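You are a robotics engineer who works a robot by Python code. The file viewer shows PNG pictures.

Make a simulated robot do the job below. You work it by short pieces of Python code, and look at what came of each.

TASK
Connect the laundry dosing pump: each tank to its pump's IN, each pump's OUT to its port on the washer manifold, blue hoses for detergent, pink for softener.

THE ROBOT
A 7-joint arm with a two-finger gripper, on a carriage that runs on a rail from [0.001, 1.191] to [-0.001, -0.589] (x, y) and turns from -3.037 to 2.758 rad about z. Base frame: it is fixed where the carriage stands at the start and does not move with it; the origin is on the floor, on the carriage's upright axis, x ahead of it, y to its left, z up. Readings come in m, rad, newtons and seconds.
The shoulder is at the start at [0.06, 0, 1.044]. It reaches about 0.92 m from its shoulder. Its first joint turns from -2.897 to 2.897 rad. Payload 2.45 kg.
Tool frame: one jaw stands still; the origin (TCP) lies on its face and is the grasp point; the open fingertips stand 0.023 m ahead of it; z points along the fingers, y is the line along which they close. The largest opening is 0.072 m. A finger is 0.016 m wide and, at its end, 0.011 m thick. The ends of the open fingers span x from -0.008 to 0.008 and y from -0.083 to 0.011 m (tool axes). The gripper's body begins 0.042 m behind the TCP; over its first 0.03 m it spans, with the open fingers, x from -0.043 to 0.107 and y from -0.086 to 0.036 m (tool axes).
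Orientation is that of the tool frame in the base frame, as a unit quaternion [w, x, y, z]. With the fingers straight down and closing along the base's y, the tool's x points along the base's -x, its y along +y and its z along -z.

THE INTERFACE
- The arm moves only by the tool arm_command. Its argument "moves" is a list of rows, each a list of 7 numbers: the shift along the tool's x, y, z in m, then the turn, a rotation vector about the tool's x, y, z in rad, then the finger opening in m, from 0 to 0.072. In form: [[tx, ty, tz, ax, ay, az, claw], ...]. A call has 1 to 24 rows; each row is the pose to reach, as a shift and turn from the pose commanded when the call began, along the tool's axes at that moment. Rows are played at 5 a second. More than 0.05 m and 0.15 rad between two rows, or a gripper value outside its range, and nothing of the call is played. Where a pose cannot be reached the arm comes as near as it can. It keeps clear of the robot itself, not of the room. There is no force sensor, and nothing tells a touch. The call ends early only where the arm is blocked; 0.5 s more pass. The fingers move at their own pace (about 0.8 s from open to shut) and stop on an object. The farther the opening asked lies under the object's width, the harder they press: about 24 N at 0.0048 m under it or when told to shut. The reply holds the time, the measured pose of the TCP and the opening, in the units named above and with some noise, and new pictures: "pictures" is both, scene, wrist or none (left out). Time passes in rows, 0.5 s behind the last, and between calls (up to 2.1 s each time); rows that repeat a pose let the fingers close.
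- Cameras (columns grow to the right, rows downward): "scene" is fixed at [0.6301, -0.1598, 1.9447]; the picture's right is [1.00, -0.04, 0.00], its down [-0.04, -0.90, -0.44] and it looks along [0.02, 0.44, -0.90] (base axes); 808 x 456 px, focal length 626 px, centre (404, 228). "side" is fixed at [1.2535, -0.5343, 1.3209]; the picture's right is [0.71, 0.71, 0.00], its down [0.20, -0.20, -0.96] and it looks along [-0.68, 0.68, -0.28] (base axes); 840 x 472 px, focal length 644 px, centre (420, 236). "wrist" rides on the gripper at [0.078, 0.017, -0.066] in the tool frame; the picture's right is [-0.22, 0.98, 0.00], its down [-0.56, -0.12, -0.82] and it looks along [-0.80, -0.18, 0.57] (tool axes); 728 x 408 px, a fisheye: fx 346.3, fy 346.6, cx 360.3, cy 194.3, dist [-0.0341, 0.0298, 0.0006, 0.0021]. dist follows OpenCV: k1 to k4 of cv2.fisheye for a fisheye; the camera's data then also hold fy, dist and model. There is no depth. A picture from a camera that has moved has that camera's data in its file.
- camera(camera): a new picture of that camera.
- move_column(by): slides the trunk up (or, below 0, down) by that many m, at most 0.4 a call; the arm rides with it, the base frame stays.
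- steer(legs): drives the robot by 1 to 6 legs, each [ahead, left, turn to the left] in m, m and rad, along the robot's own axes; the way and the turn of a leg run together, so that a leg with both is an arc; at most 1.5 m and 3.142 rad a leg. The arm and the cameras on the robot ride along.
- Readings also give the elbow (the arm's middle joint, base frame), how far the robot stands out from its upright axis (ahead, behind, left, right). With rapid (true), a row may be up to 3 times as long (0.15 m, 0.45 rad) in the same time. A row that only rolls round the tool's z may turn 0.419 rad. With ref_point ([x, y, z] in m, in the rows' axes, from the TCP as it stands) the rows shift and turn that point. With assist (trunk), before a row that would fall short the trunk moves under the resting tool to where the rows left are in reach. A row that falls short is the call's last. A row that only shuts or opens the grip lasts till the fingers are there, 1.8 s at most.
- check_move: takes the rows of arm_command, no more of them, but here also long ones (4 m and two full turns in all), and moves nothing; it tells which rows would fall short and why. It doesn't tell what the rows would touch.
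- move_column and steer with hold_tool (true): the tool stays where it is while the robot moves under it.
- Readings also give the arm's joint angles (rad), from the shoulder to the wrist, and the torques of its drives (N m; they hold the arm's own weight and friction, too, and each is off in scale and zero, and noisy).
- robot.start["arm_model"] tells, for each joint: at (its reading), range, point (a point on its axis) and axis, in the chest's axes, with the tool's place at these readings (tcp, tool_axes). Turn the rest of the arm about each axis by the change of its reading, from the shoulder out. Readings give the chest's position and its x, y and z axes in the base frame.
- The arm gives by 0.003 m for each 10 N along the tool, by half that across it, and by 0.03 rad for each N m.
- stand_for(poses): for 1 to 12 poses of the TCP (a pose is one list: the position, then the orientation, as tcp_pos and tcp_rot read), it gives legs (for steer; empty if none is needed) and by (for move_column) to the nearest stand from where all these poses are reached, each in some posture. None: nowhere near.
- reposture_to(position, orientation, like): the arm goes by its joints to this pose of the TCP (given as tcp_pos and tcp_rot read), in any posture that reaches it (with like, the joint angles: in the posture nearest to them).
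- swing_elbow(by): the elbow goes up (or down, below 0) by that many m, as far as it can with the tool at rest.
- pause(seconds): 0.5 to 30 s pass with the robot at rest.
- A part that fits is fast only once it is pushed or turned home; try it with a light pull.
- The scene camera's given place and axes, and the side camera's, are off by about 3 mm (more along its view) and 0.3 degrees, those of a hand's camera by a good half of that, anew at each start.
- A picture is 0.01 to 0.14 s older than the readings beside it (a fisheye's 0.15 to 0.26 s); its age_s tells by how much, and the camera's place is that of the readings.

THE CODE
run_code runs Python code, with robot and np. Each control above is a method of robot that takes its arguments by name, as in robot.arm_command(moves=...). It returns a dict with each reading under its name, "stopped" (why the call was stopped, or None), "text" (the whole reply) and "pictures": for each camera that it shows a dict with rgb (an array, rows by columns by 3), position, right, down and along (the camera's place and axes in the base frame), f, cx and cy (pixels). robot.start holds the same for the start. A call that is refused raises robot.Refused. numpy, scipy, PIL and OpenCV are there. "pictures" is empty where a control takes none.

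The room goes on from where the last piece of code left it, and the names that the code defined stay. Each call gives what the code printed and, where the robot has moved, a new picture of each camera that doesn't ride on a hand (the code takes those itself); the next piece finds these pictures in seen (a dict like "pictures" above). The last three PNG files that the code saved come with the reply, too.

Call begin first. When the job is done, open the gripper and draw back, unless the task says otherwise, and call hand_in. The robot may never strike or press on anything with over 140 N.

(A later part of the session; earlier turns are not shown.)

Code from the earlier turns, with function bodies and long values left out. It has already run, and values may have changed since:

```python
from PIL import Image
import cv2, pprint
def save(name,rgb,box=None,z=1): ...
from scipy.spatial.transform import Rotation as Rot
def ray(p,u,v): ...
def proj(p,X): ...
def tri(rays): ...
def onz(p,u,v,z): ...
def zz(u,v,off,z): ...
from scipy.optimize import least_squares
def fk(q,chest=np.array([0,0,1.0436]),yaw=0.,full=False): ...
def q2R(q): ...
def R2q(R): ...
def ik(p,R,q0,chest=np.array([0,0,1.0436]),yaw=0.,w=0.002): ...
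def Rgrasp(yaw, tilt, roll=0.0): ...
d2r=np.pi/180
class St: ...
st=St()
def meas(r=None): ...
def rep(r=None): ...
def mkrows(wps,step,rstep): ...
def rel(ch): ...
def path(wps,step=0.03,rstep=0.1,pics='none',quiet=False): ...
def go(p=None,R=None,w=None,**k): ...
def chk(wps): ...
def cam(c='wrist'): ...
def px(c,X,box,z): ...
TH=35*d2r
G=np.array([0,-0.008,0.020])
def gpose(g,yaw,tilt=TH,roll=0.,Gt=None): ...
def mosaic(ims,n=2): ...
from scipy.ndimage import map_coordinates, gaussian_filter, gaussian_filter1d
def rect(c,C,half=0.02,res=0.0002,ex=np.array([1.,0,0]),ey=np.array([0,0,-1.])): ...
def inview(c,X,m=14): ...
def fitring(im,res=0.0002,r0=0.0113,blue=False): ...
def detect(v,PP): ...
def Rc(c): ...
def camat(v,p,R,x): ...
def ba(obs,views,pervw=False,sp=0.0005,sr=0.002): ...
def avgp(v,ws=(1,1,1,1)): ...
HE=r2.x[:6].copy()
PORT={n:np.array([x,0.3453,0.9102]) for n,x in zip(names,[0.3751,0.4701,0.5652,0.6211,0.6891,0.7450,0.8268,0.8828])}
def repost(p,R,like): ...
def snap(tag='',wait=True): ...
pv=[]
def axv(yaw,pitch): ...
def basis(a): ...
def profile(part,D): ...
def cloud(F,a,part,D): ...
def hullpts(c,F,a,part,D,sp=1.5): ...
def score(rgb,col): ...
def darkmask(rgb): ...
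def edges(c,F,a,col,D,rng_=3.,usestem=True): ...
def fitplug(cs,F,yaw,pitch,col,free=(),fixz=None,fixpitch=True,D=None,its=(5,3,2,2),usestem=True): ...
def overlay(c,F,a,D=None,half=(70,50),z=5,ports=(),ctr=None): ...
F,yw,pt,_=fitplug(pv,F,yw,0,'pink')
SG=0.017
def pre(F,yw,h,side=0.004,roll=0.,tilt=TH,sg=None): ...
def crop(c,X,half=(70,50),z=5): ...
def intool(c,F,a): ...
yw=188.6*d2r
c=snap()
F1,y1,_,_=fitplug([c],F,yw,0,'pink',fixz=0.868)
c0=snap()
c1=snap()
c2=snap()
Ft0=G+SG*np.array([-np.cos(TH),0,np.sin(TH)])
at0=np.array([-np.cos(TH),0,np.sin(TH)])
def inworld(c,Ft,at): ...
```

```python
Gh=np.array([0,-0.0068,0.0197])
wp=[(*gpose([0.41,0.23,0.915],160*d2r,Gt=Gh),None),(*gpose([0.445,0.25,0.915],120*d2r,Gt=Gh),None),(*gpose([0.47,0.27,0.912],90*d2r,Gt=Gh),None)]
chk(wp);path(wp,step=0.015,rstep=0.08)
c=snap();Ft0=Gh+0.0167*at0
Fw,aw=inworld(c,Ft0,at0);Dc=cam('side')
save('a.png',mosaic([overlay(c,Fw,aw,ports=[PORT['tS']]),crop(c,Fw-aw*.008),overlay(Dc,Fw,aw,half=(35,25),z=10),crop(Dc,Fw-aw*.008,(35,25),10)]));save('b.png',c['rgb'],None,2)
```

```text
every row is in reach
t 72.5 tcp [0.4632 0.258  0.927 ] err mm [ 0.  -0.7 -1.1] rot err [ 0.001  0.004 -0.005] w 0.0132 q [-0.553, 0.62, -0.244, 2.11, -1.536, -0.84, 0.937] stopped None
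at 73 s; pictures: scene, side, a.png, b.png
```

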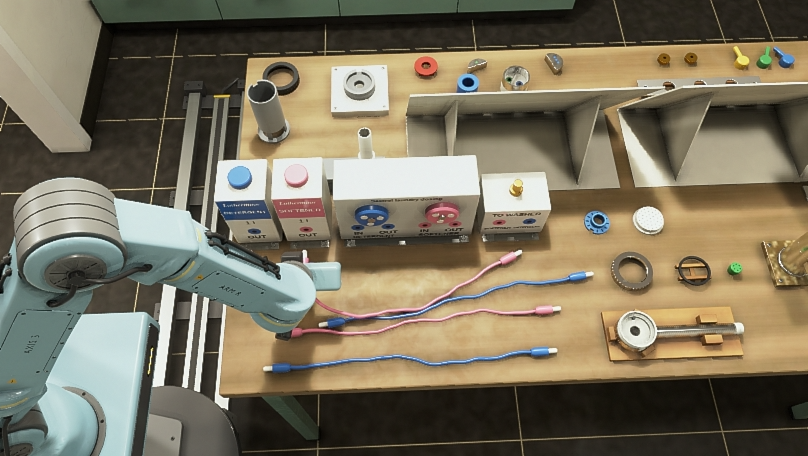

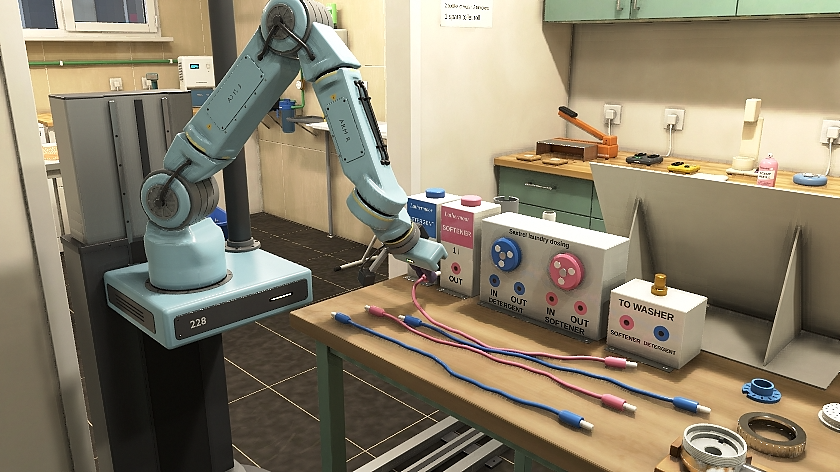

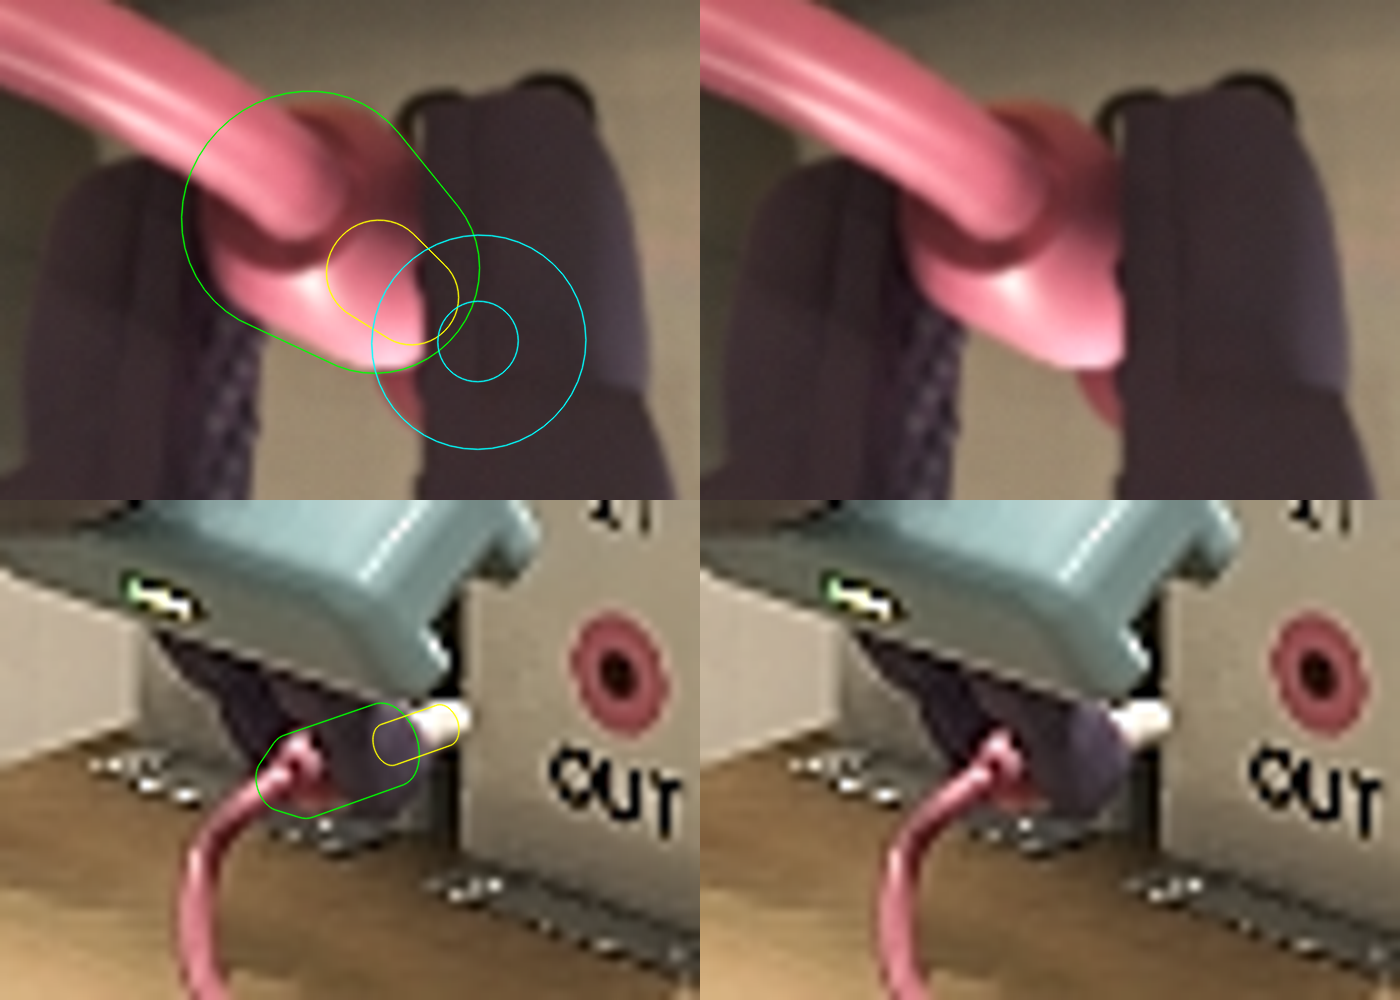

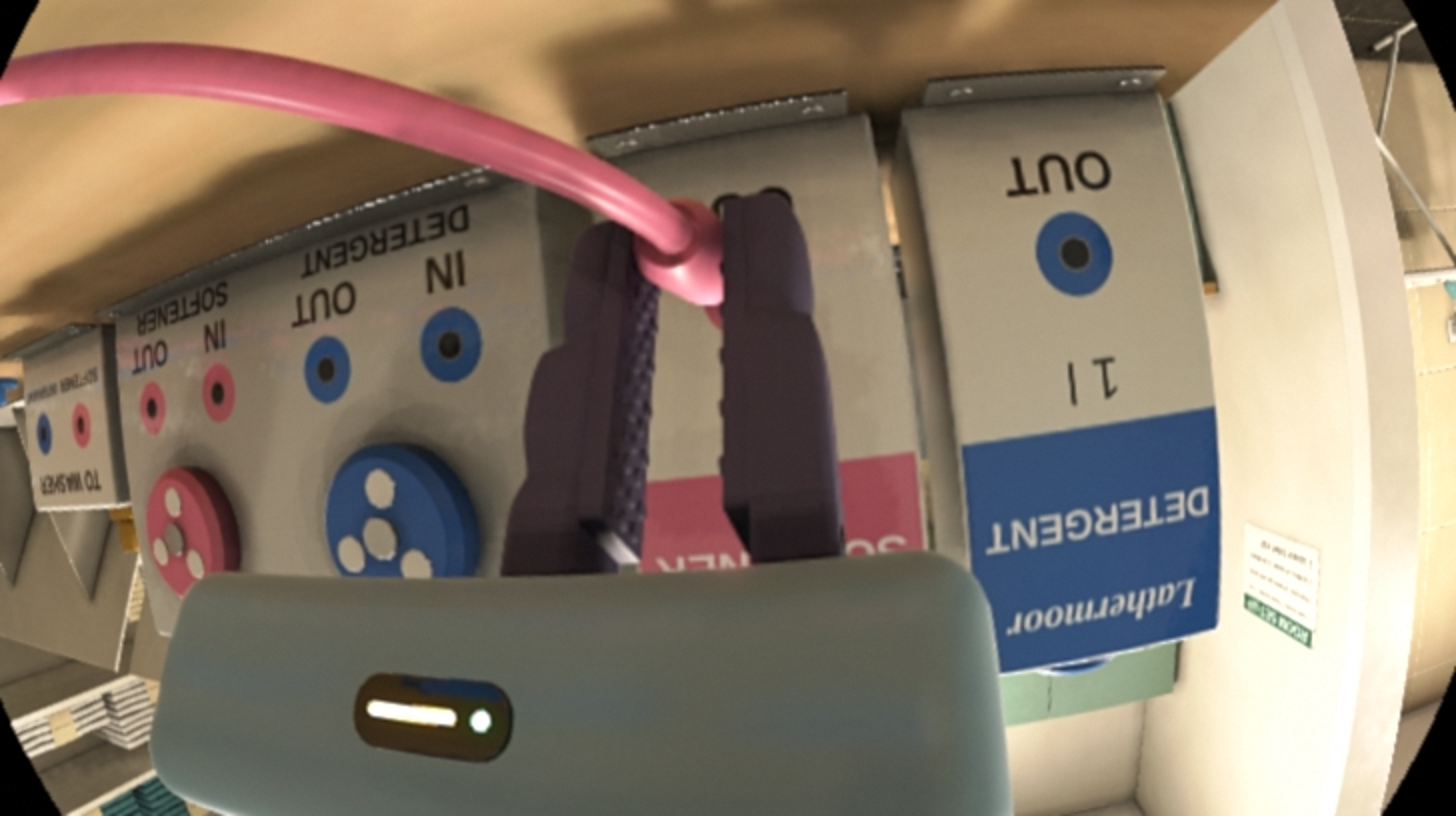

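```python
def edges2(c,F,a,col,D,rng_=2.,usestem=True):
    if '_f' not in c: c['_f']=c['rgb'].astype(float);c['_dark']=darkmask(c['rgb'])
    res=[];hb,polyb=hullpts(c,F,a,'body',D);hs,polys=hullpts(c,F,a,'stem',D)
    hose=proj(c,np.array([F-a*(D['Lb']+t) for t in np.linspace(0,0.012,5)]));hr=0.004*c['f']/np.linalg.norm(F-a*D['Lb']-c['position'])+1
    ts=np.arange(-rng_-1,rng_+1.01,0.125)
    for part,H,other in [('body',hb,polys)]+([('stem',hs,polyb)] if usestem else []):
        for i,j,t,n,u in H:
            if not(4<u[0]<c['rgb'].shape[1]-5 and 4<u[1]<c['rgb'].shape[0]-5): continue
            if c['_dark'][int(u[1]+.5),int(u[0]+.5)]: continue
            if cv2.pointPolygonTest(other.astype(np.float32),(float(u[0]),float(u[1])),True)>-1.5: continue
            if np.linalg.norm(hose-u,axis=1).min()<hr: continue
            g=np.sqrt(sum(gaussian_filter1d(map_coordinates(c['_f'][...,k],[u[1]+ts*n[1],u[0]+ts*n[0]],order=1),5,order=1)**2 for k in range(3)))*8;k=g.argmax()
            if 6<k<len(ts)-7 and g[k]>8: res.append((part,i,j,t,n,u+ts[k]*n))
    return res
edges1=edges;edges=edges2
Fx,ywx,ptx,Dx=fitplug(pv,F,yw,0,'pink',free=('r','Lc','rb','rs','Ls'),fixpitch=False,its=(2,1.5,1.5))
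for v in pv: fitplug([v],Fx,ywx,0,'pink',free=('r',),D=Dx,fixz=Fx[2],its=(1.5,1.5))
def big(c,box,z=12,gam=0.7):
    im=np.array(Image.fromarray(c['rgb']).crop(box).resize(((box[2]-box[0])*z,(box[3]-box[1])*z),Image.BICUBIC))
    return (255*(im/255.)**gam).astype(np.uint8)
BOX=(300,85,380,170)
save('a.png',big(c,BOX));save('b.png',mosaic([overlay(v,Fx,axv(ywx,ptx),Dx) for v in pv]))
```

```text
F [0.3765 0.2179 0.8681] yaw 189.2 pitch -0.5 {'r': np.float64(0.0075), 'Lc': np.float64(0.0241), 'rb': np.float64(0.005), 'rs': np.float64(0.0041), 'Ls': np.float64(0.0161)} n [114, 117, 84, 104] mad 0.24
F [0.3763 0.2178 0.8681] yaw 189.6 pitch 0.0 {'r': np.float64(0.0075)} n [115] mad 0.01
F [0.3763 0.2181 0.8681] yaw 189.5 pitch 0.0 {'r': np.float64(0.0076)} n [116] mad 0.12
F [0.3767 0.2179 0.8681] yaw 190.2 pitch 0.0 {'r': np.float64(0.0076)} n [85] mad 0.01
F [0.3769 0.2178 0.8681] yaw 189.7 pitch -0.0 {'r': np.float64(0.0075)} n [103] mad 0.11
at 73 s; pictures: a.png, b.png
```

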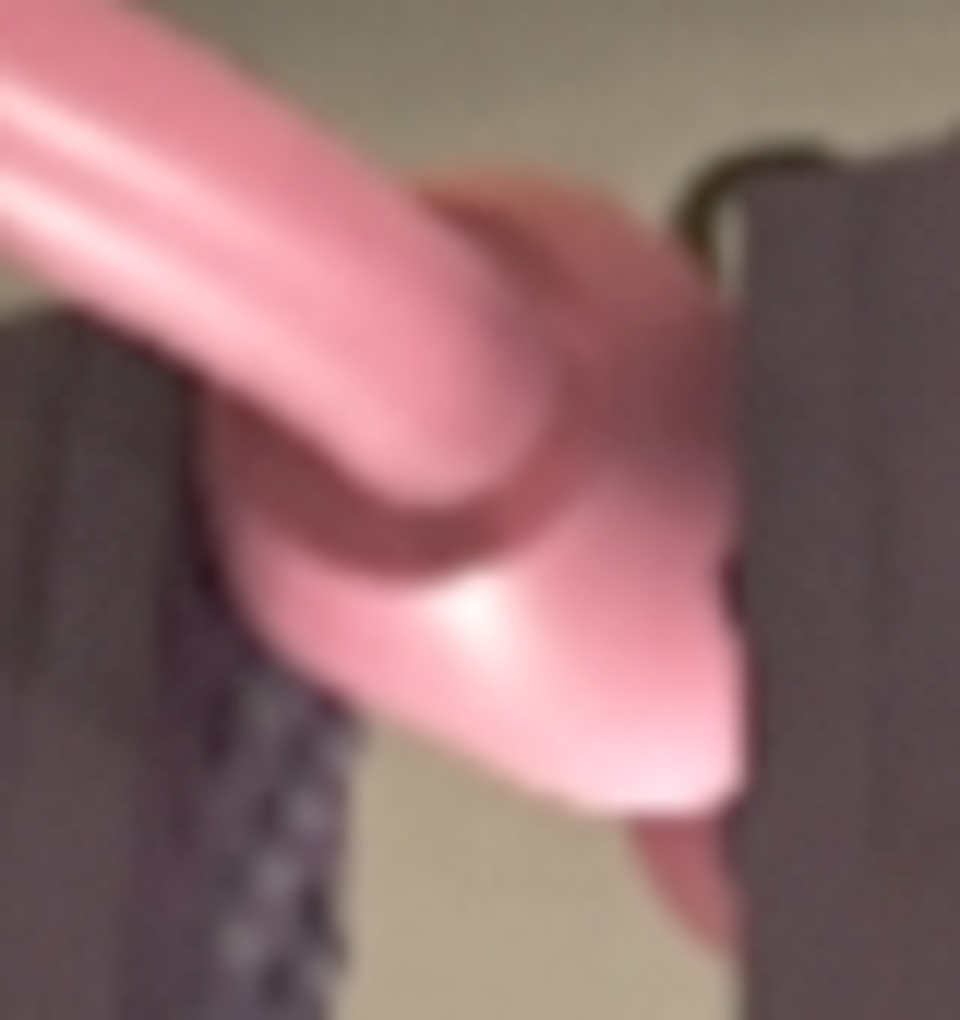

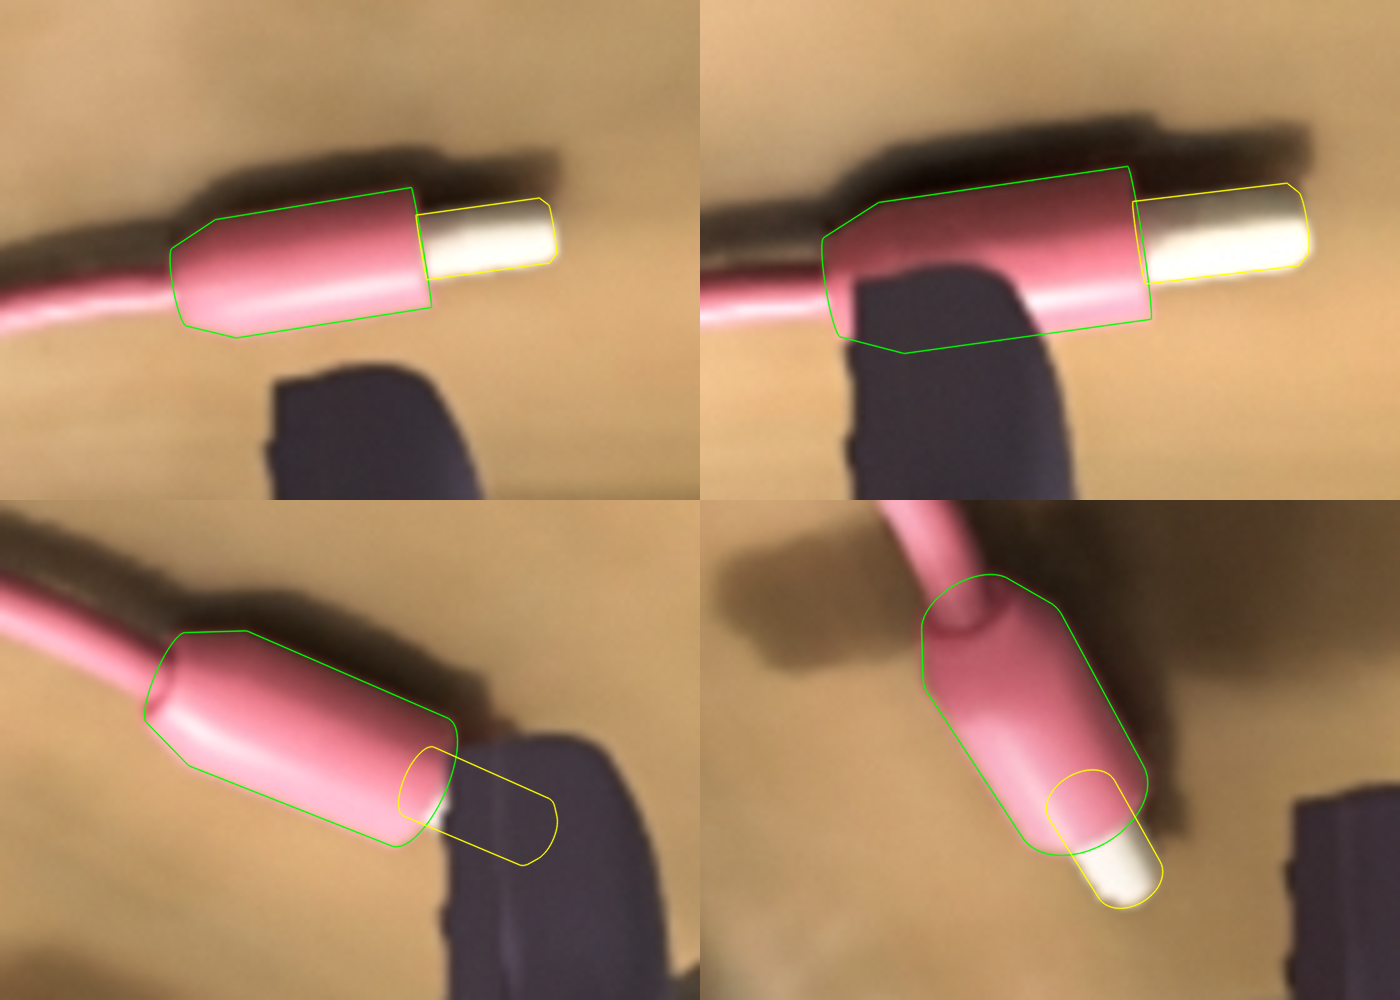

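```python
DIM=dict(r=0.0075,Lb=0.030,Lc=0.024,rb=0.005,rs=0.004,Ls=0.016)
RC=Rgrasp(np.pi/2,TH)
def fithand(c,col,Ft0,at0,syaw=1.5,spitch=4,sax=0.0007,its=(3,2,1.5,1.5),show=True):
    k=camat(c,np.zeros(3),RC,HE);f_=c['rgb'].astype(float)
    F0=RC@Ft0;a0=RC@at0;x=np.r_[F0,np.arctan2(a0[1],a0[0]),np.arcsin(a0[2])];xp=x.copy()
    g_=gaussian_filter(f_,(1,1,0))
    isc=(g_[...,0]-g_[...,1]>0.25*g_[...,0])&(g_[...,0]>95) if col=='pink' else (g_[...,2]-g_[...,0]>0.3*g_[...,2])&(g_[...,2]>60)
    def edge(u,n,rg):
        ts=np.arange(-rg-1,rg+1.01,0.125)
        g=np.sqrt(sum(gaussian_filter1d(map_coordinates(f_[...,j],[u[1]+ts*n[1],u[0]+ts*n[0]],order=1),6,order=1)**2 for j in range(3)))*8;j=g.argmax()
        return (u+ts[j]*n,g[j]) if 6<j<len(ts)-7 and g[j]>5 else (None,0)
    for rg in its:
        a=axv(x[3],x[4]);H,poly=hullpts(k,x[:3],a,'body',DIM,1.0);E=[]
        for i,j,t,n,u in H:
            o=u+4*n
            if u[0]>358.5 or isc[int(o[1]+.5),int(o[0]+.5)]: continue
            e,g=edge(u,n,rg)
            if e is not None: E.append((i,j,t,n,e,min(1,g/14)))
        uv=proj(k,cloud(x[:3],a,'body',DIM));cb=uv[96:].mean(0)
        for i in range(96,144):
            n=uv[i]-cb;n/=np.linalg.norm(n)
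            if n[1]<0.45: continue
            e,g=edge(uv[i],n,rg)
            if e is not None: E.append((i,i,0,n,e,min(1,g/14)))
        def f(x):
            a=axv(x[3],x[4]);uv=proj(k,cloud(x[:3],a,'body',DIM))
            return np.array([w*(n@(uv[i]*(1-t)+uv[j]*t-e)) for i,j,t,n,e,w in E]+[(x[1]-xp[1])/sax*.5]*4+[(x[3]-xp[3])/(syaw*d2r)*.5]*4+[(x[4]-xp[4])/(spitch*d2r)*.5]*4)
        r=least_squares(f,x,loss='cauchy',f_scale=0.6,x_scale=[.001]*3+[.03,.03]);x=r.x
    a=axv(x[3],x[4]);Ft=RC.T@x[:3];at=RC.T@a;g=Ft-at*Ft[0]/at[0]
    print('hand: G',(g*1e3).round(2),'F',(Ft*1e3).round(2),'tip(canon)',((x[:3]+a*0.016)*1e3).round(2),'dyaw',round(x[3]/d2r-90,1),'pitch',round(x[4]/d2r,1),'n',len(E),'mad',np.median(abs(r.fun)).round(2))
    z=9;im=big(c,BOX,z);T=lambda uv:(((uv-np.array(BOX[:2])+.5)*z-.5)*16).round().astype(np.int32)
    uv=proj(k,cloud(x[:3],a,'body',DIM))
    cv2.polylines(im,[T(hullpts(k,x[:3],a,'body',DIM)[1]),T(uv[96:])],True,(0,255,0),1,cv2.LINE_AA,4)
    for e in E: cv2.circle(im,tuple(map(int,T(e[4]))),32,(255,255,0),-1,cv2.LINE_AA,4)
    return Ft,at,im
Ft,at,im=fithand(c,'pink',Ft0,at0);_,_,im2=fithand(c2,'pink',Ft0,at0);_=fithand(c,'pink',Ft0,at0,syaw=0.3,spitch=0.3)
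print('nominal tip',RC@(Ft0+at0*.016)*1e3)
save('a.png',np.hstack([im,im2]))
def ringfix(c,use=None,verbose=True):
    ob=[(n,o[0],o[1]) for n,o in detect(c,PORT).items() if o[3]>0.85 and (use is None or n in use)]
    if verbose: print('rings',[(n,((X-PORT[n])*1e3)[[0,2]].round(1).tolist()) for n,uv,X in ob])
    p,R=c['pose']
    def f(e):
        k=camat(c,p+e[:3],Rot.from_rotvec(e[3:]).as_matrix()@R,HE)
        return np.r_[np.ravel([(proj(k,PORT[n])-uv)/0.2 for n,uv,_ in ob]),e[:3]/0.0006,e[3:]/0.0012]
    e=least_squares(f,np.zeros(6),x_scale=1e-3).x
    if verbose: print('pose fix',(e*1e3).round(2))
    return p+e[:3],Rot.from_rotvec(e[3:]).as_matrix()@R
p,R=ringfix(c);print('tip',p+R@(Ft+at*.016),'axis',R@at)
```

```text
hand: G [ 0.   -6.16 19.43] F [-14.16  -6.19  29.25] tip(canon) [  6.22  44.37 -15.77] dyaw -0.1 pitch 0.3 n 104 mad 0.24
hand: G [-0.   -6.23 19.19] F [-12.88  -6.45  28.2 ] tip(canon) [  6.68  42.73 -15.71] dyaw -0.8 pitch 0.0 n 111 mad 0.15
hand: G [ 0.   -6.15 19.41] F [-14.09  -6.16  29.23] tip(canon) [  6.18  44.31 -15.82] dyaw -0.1 pitch 0.1 n 104 mad 0.23
nominal tip [  6.8     43.9995 -16.1373]
rings [('tD', [-0.0, 0.1]), ('DI', [0.0, 0.2]), ('DO', [0.1, 0.2]), ('SI', [0.0, 0.2])]
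pose fix [-0.01  0.07 -0.14 -0.04  0.22 -0.08]
tip [0.4689 0.3027 0.9121] axis [0.0029 1.     0.007 ]
at 73 s; pictures: a.png
```

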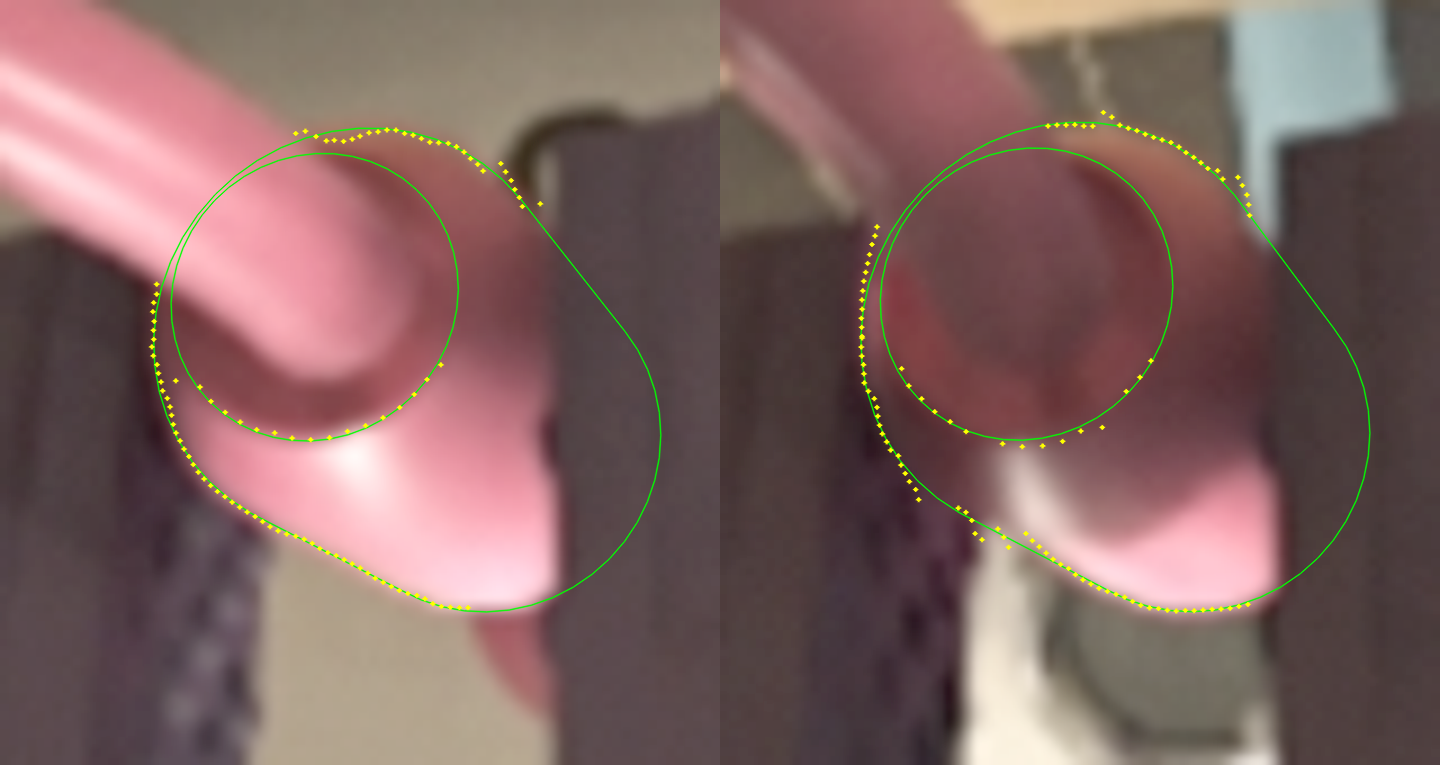

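```python
class H: pass
H.Ft,H.at,H.corr,H.roll,H.col=Ft,at,np.zeros(3),0.,'pink'
def ipose(port,gap):
    R=Rgrasp(np.pi/2,TH,H.roll);a=R@H.at;Y=np.array([0,1.,0]);k=np.cross(a,Y);R=Rot.from_rotvec(k).as_matrix()@R
    return PORT[port]-Y*gap-R@(H.Ft+H.at*0.016)+H.corr,R
def look(port,refit=False,use=None):
    c=snap();p,R=ringfix(c,use);c['fixed']=(p,R)
    Ft,at,im=fithand(c,H.col,H.Ft,H.at,sax=0.0007 if not refit else 0.003)
    tip=p+R@(H.Ft+H.at*.016);c['im']=im;c['fit']=(Ft,at)
    print('tip-port mm',((tip-PORT[port])*1e3).round(2),'refit',((p+R@(Ft+at*.016)-PORT[port])*1e3).round(2),'axis',(R@H.at).round(3),'lag',((p-st.p)*1e3).round(1),'tq',st.last['joint torques'])
    return c,tip-PORT[port]
def show(c,port,name='a.png'):
    Dc=cam('side');Sc=cam('scene')
    save(name,mosaic([c['im'][:700,:700],crop(c,PORT[port],(70,70),5),crop(Dc,PORT[port]-[0,.015,0],(35,35),10),crop(Sc,PORT[port]-[0,.015,0],(35,35),10)]))
def align(port,gap=0.003,n=4,tol=0.00025):
    for i in range(n):
        go(*ipose(port,gap),step=0.006,quiet=True)
        c,e=look(port)
        if np.hypot(e[0],e[2])<tol: break
        if i<n-1: H.corr-=np.array([e[0],0,e[2]])*0.9
    return c
go(*ipose('tS',0.012),step=0.01)
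c=align('tS');show(c,'tS')
```

```text
t 74.3 tcp [0.4642 0.2894 0.9252] err mm [ 0.2  0.4 -1. ] rot err [-0.    -0.002 -0.004] w 0.0132 q [-0.602, 0.639, -0.223, 2.066, -1.541, -0.799, 0.983] stopped None
rings [('tD', [-0.1, 0.5]), ('DI', [0.1, 0.4]), ('DO', [0.4, 0.3])]
pose fix [ 0.05  0.21 -0.5  -0.08 -0.59  0.51]
hand: G [ 0.   -6.23 19.52] F [-14.2   -6.32  29.41] tip(canon) [  6.41  44.5  -15.91] dyaw -0.3 pitch 0.1 n 110 mad 0.23
tip-port mm [ 0.31 -3.37  0.52] refit [ 0.49 -3.25  0.38] axis [0.002 1.    0.001] lag [ 0.2 -0.4  0.5] tq [0.71, -22.85, -1.0, -4.19, 0.22, -0.27, 0.08]
rings [('tD', [-0.3, 0.5]), ('DI', [-0.4, 0.4]), ('DO', [-0.3, 0.4])]
pose fix [ 0.36 -0.03 -0.45 -0.09 -0.22  0.2 ]
hand: G [ 0.   -6.23 19.5 ] F [-14.19  -6.34  29.4 ] tip(canon) [  6.44  44.49 -15.9 ] dyaw -0.4 pitch 0.1 n 111 mad 0.2
tip-port mm [ 0.22 -3.38 -1.13] refit [ 0.45 -3.26 -1.26] axis [0.002 1.    0.001] lag [ 0.4 -0.4 -0.7] tq [0.81, -23.17, -1.35, -4.27, 0.17, -0.21, 0.02]
rings [('tD', [-0.4, 0.8]), ('DI', [-0.6, 0.7]), ('DO', [-0.4, 0.6])]
pose fix [ 0.42 -0.1  -0.68 -0.14 -0.36  0.15]
hand: G [ 0.   -6.47 19.51] F [-13.99  -6.63  29.27] tip(canon) [  6.78  44.25 -15.92] dyaw -0.5 pitch 0.1 n 112 mad 0.21
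tip-port mm [-0.77 -3.32 -0.13] refit [-0.21 -3.45 -0.28] axis [0.001 1.    0.001] lag [-0.4 -0.3 -0.7] tq [0.78, -22.73, -1.47, -4.35, 0.25, -0.28, 0.03]
rings [('tD', [-0.4, 0.4]), ('DI', [-0.8, 0.3]), ('DO', [-0.6, 0.3])]
pose fix [ 0.54 -0.2  -0.33 -0.08 -0.37  0.13]
hand: G [ 0.   -6.43 19.48] F [-13.93  -6.54  29.22] tip(canon) [  6.65  44.17 -15.93] dyaw -0.4 pitch 0.1 n 113 mad 0.14
tip-port mm [ 0.8  -3.13  0.9 ] refit [ 1.23 -3.34  0.75] axis [0.002 1.    0.   ] lag [ 0.5 -0.1  0.2] tq [0.51, -22.89, -1.26, -4.02, 0.14, -0.28, 0.05]
at 79 s; pictures: scene, side, a.png
```

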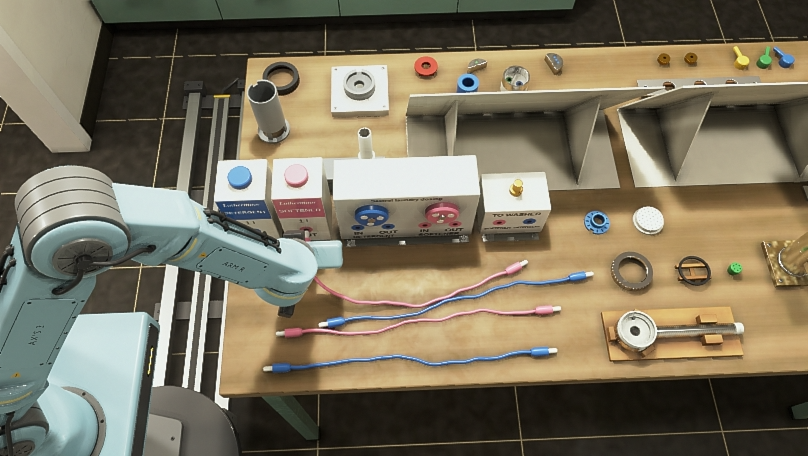

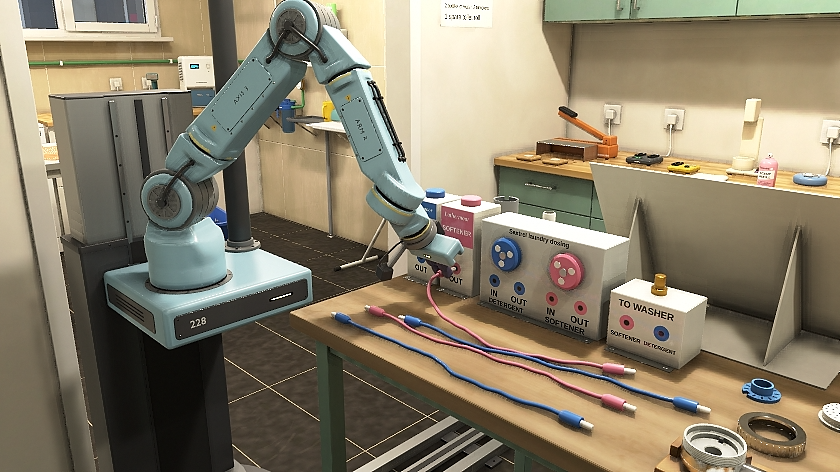

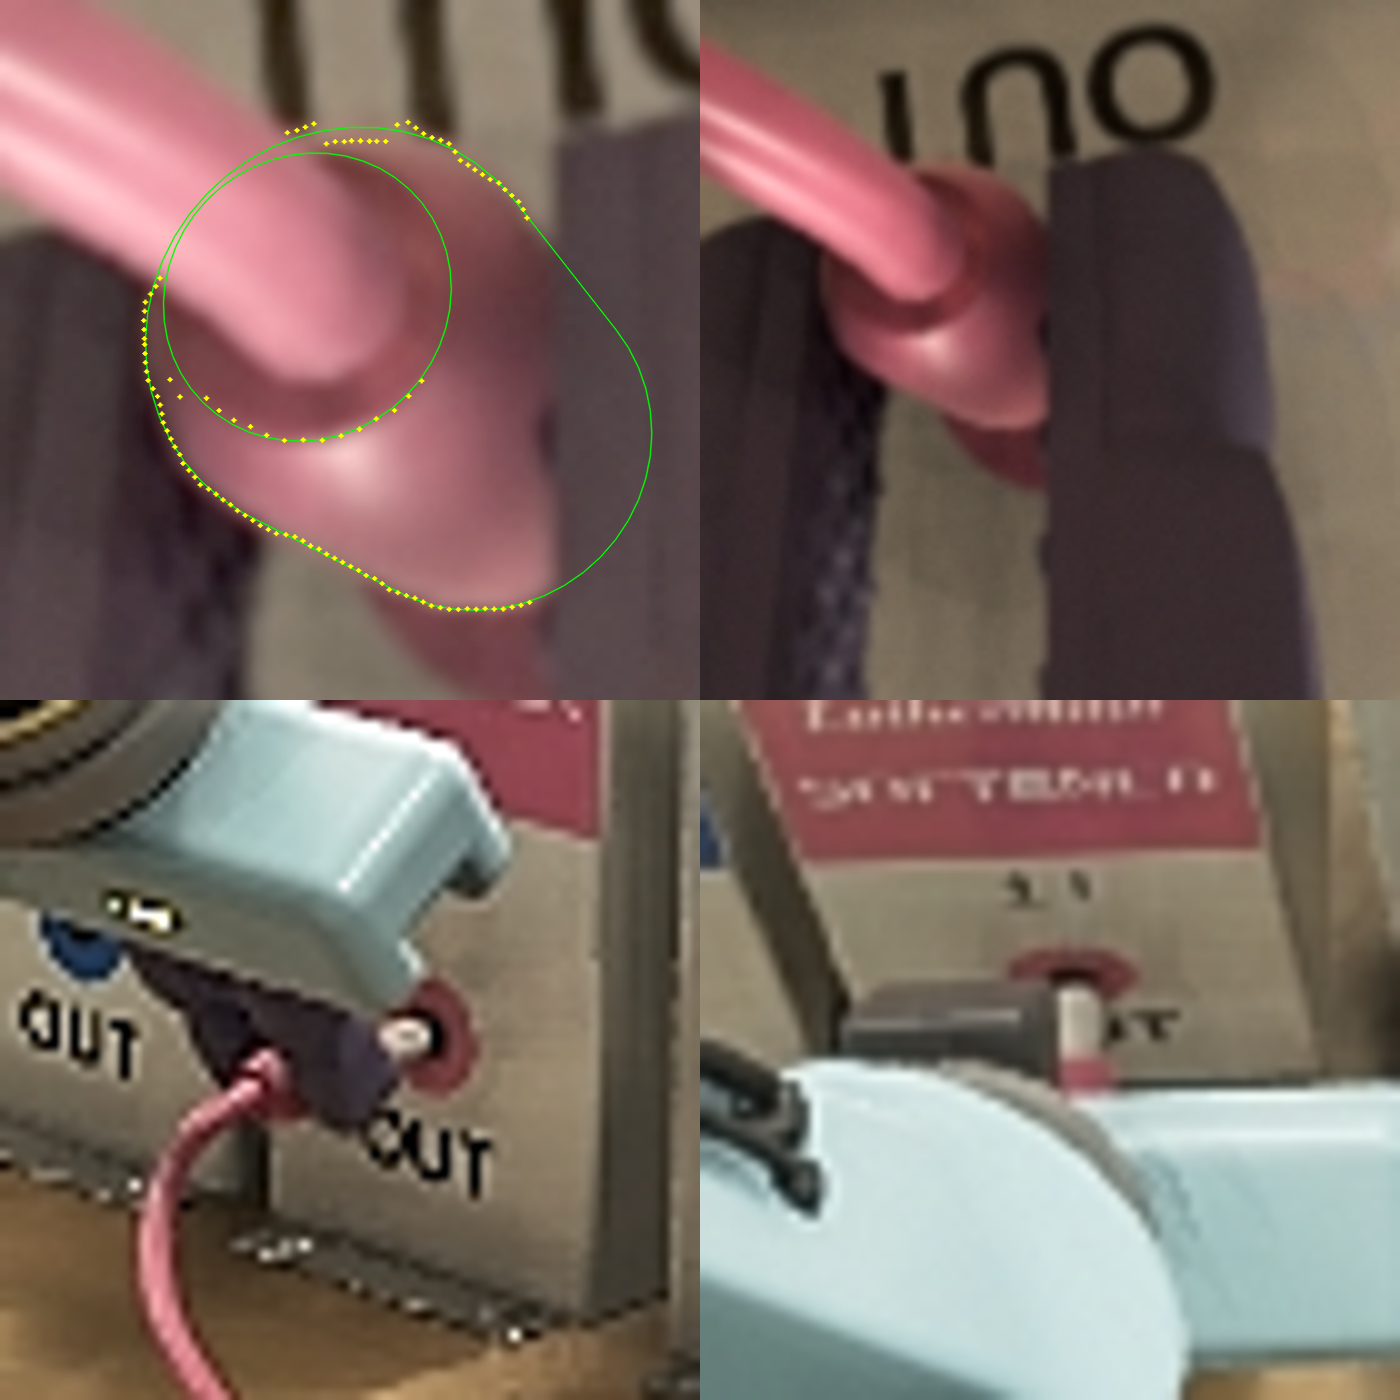

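```python
H.Ft,H.at=c['fit']
H.corr=np.zeros(3)
go(*ipose('tS',0.001),step=0.002,quiet=True);c,e=look('tS')
if np.hypot(e[0],e[2])>0.0005:
    H.corr-=np.array([e[0],0,e[2]])*0.5
go(*ipose('tS',-0.004),step=0.001,quiet=True);c,e=look('tS');show(c,'tS')
```

```text
rings [('tD', [-0.4, 0.0]), ('DI', [-0.2, -0.1]), ('DO', [0.0, -0.1])]
pose fix [ 0.3   0.15  0.02  0.01 -0.37  0.28]
hand: G [ 0.   -6.5  19.41] F [-13.86  -6.65  29.11] tip(canon) [  6.79  44.05 -15.88] dyaw -0.5 pitch 0.0 n 109 mad 0.13
tip-port mm [ 0.05 -1.75 -0.71] refit [ 0.19 -1.86 -0.66] axis [-0.003  1.    -0.002] lag [ 0.2 -0.7 -0.6] tq [0.67, -23.08, -0.8, -4.13, 0.25, -0.24, 0.0]
rings [('tD', [-0.2, 0.2]), ('DI', [-0.3, 0.2]), ('DO', [-0.2, 0.1]), ('SI', [-0.1, 0.2])]
pose fix [ 0.26 -0.07 -0.19 -0.04 -0.17  0.49]
hand: G [ 0.   -6.51 19.47] F [-13.64  -6.66  29.14] tip(canon) [  6.81  43.89 -16.14] dyaw -0.5 pitch -0.3 n 114 mad 0.17
tip-port mm [0.09 3.75 0.47] refit [0.24 3.47 0.25] axis [-0.002  1.    -0.004] lag [ 0.2 -0.2  0.3] tq [0.06, -23.99, 0.37, -4.64, 0.33, -0.5, 0.02]
at 82 s; pictures: scene, side, a.png
```

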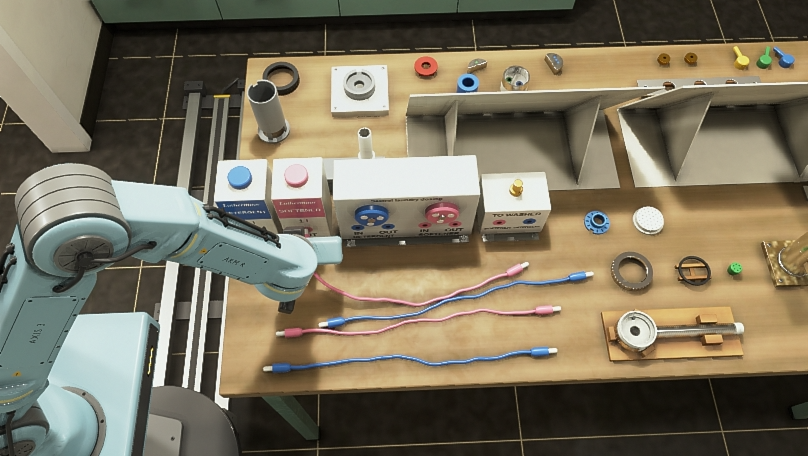

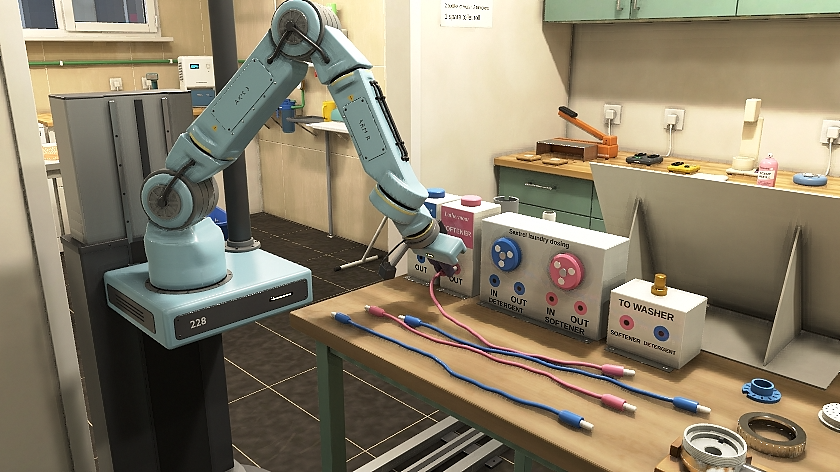

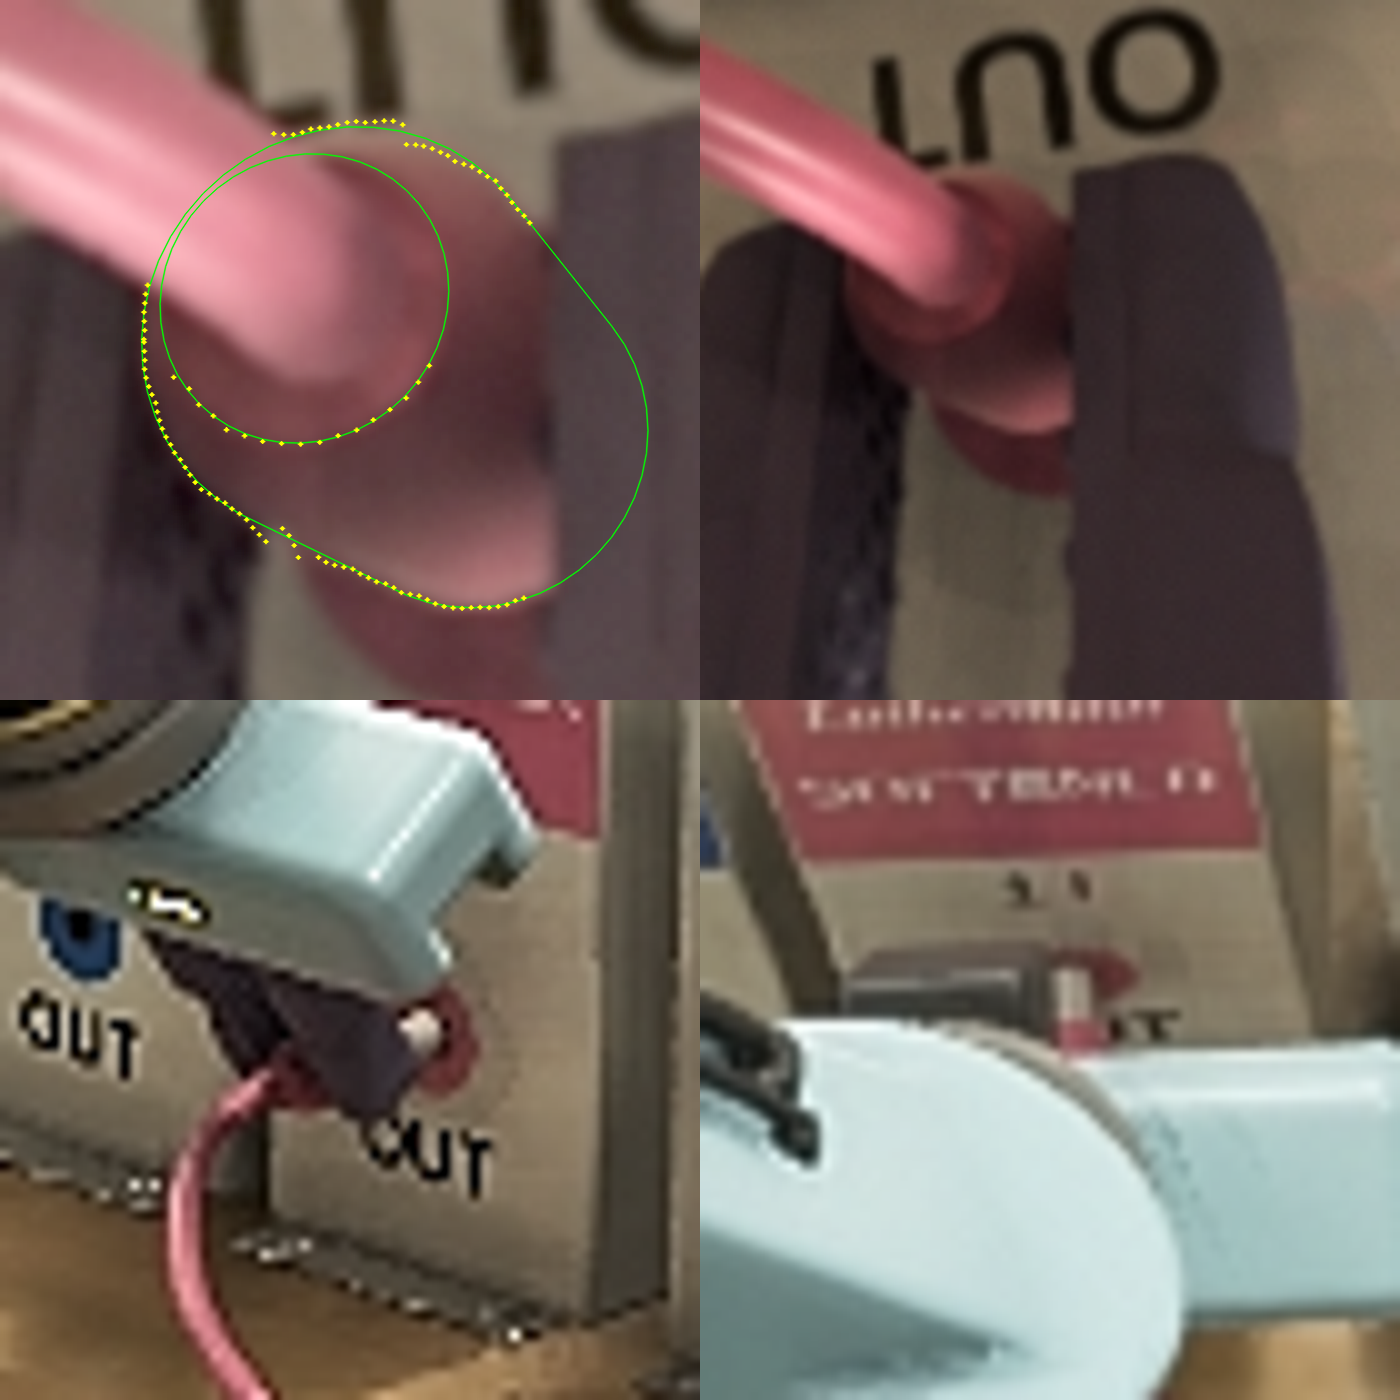

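```python
def tq(n=3):
    T=[]
    for i in range(n):
        st.last=robot.pause(seconds=0.5);T.append(st.last['joint torques'])
    return np.mean(T,0)
def jac(q):
    ax=np.array(st.last['chest axes']).T;J=[]
    p0,R0=fk(q,np.zeros(3));p0=p0+R0@H.Ft
    for i in range(7):
        d=np.zeros(7);d[i]=1e-5;p,R=fk(q+d,np.zeros(3));J.append(ax@(p+R@H.Ft-p0)/1e-5)
    return np.array(J)
def force(t0,t=None):
    t=np.array(st.last['joint torques']) if t is None else t
    J=jac(np.array(st.last['joint angles']));w=1/np.array([.5,.7,.5,.5,.15,.15,.1])
    return np.linalg.lstsq(J*w[:,None],(t-t0)*w,rcond=None)[0]
t0=np.array([0.7,-23.05,-1.1,-4.2,0.22,-0.25,0.03])
for d in [0.008,0.012,0.014,0.016]:
    go(*ipose('tS',-d),step=0.001,quiet=True);c,e=look('tS');f=force(t0);print('  depth cmd',d,'force',f.round(1))
    if f[1]>25: break
show(c,'tS')
```

```text
rings [('tD', [-0.5, 0.5]), ('DI', [-0.6, 0.4]), ('DO', [-0.4, 0.3]), ('SI', [-0.2, 0.2])]
pose fix [ 0.56 -0.01 -0.43 -0.06 -0.61  0.62]
hand: G [ 0.   -6.51 19.45] F [-13.8   -6.61  29.24] tip(canon) [  6.7   44.08 -16.13] dyaw -0.3 pitch -0.3 n 113 mad 0.14
tip-port mm [0.13 7.66 0.37] refit [0.17 7.56 0.17] axis [-0.003  1.    -0.004] lag [ 0.2 -0.3  0.2] tq [-0.45, -23.47, 1.04, -5.4, 0.55, -0.47, 0.04]
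  depth cmd 0.008 force [ 0.6  4.4 -0.1]
rings [('tD', [-0.0, 0.4]), ('DI', [-0.1, 0.3]), ('DO', [-0.0, 0.3])]
pose fix [ 0.07 -0.06 -0.3  -0.05 -0.25  0.23]
hand: G [ 0.   -6.64 19.51] F [-14.2   -6.73  29.59] tip(canon) [  6.81  44.61 -16.2 ] dyaw -0.3 pitch -0.4 n 110 mad 0.14
tip-port mm [ 0.18 10.54  0.35] refit [ 0.33 10.98  0.07] axis [-0.003  1.    -0.002] lag [ 0.3 -1.4  0.1] tq [-0.57, -22.81, 1.79, -5.27, 0.67, -0.29, 0.08]
  depth cmd 0.012 force [ 1.5  6.1 -2.2]
rings [('tD', [0.0, 0.3]), ('DI', [0.3, 0.3]), ('DO', [0.5, 0.3]), ('SI', [0.5, 0.3])]
pose fix [-0.12  0.18 -0.34 -0.03 -0.01  0.25]
hand: G [ 0.   -6.64 19.5 ] F [-14.16  -6.74  29.59] tip(canon) [  6.83  44.57 -16.25] dyaw -0.3 pitch -0.5 n 110 mad 0.13
tip-port mm [ 0.23 11.15  0.31] refit [ 0.4  11.55 -0.01] axis [-0.002  1.    -0.004] lag [ 0.3 -2.8  0.1] tq [-1.47, -23.1, 2.6, -6.15, 0.83, -0.4, 0.06]
  depth cmd 0.014 force [ 1.9  8.5 -2.1]
rings [('tD', [0.2, 0.4]), ('DI', [-0.8, 0.2]), ('DO', [-0.9, 0.1])]
pose fix [ 0.16 -0.66 -0.15 -0.06 -0.89  0.3 ]
hand: G [ 0.   -6.61 19.49] F [-14.12  -6.71  29.55] tip(canon) [  6.81  44.51 -16.23] dyaw -0.3 pitch -0.5 n 110 mad 0.13
tip-port mm [ 0.24 11.95  0.31] refit [ 0.39 12.29 -0.  ] axis [-0.005  1.    -0.008] lag [ 0.5 -4.   0.3] tq [-1.61, -24.04, 3.11, -8.22, 1.62, -0.36, 0.0]
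  depth cmd 0.016 force [ 4.8 12.2 -0.6]
at 87 s; pictures: scene, side, a.png
```

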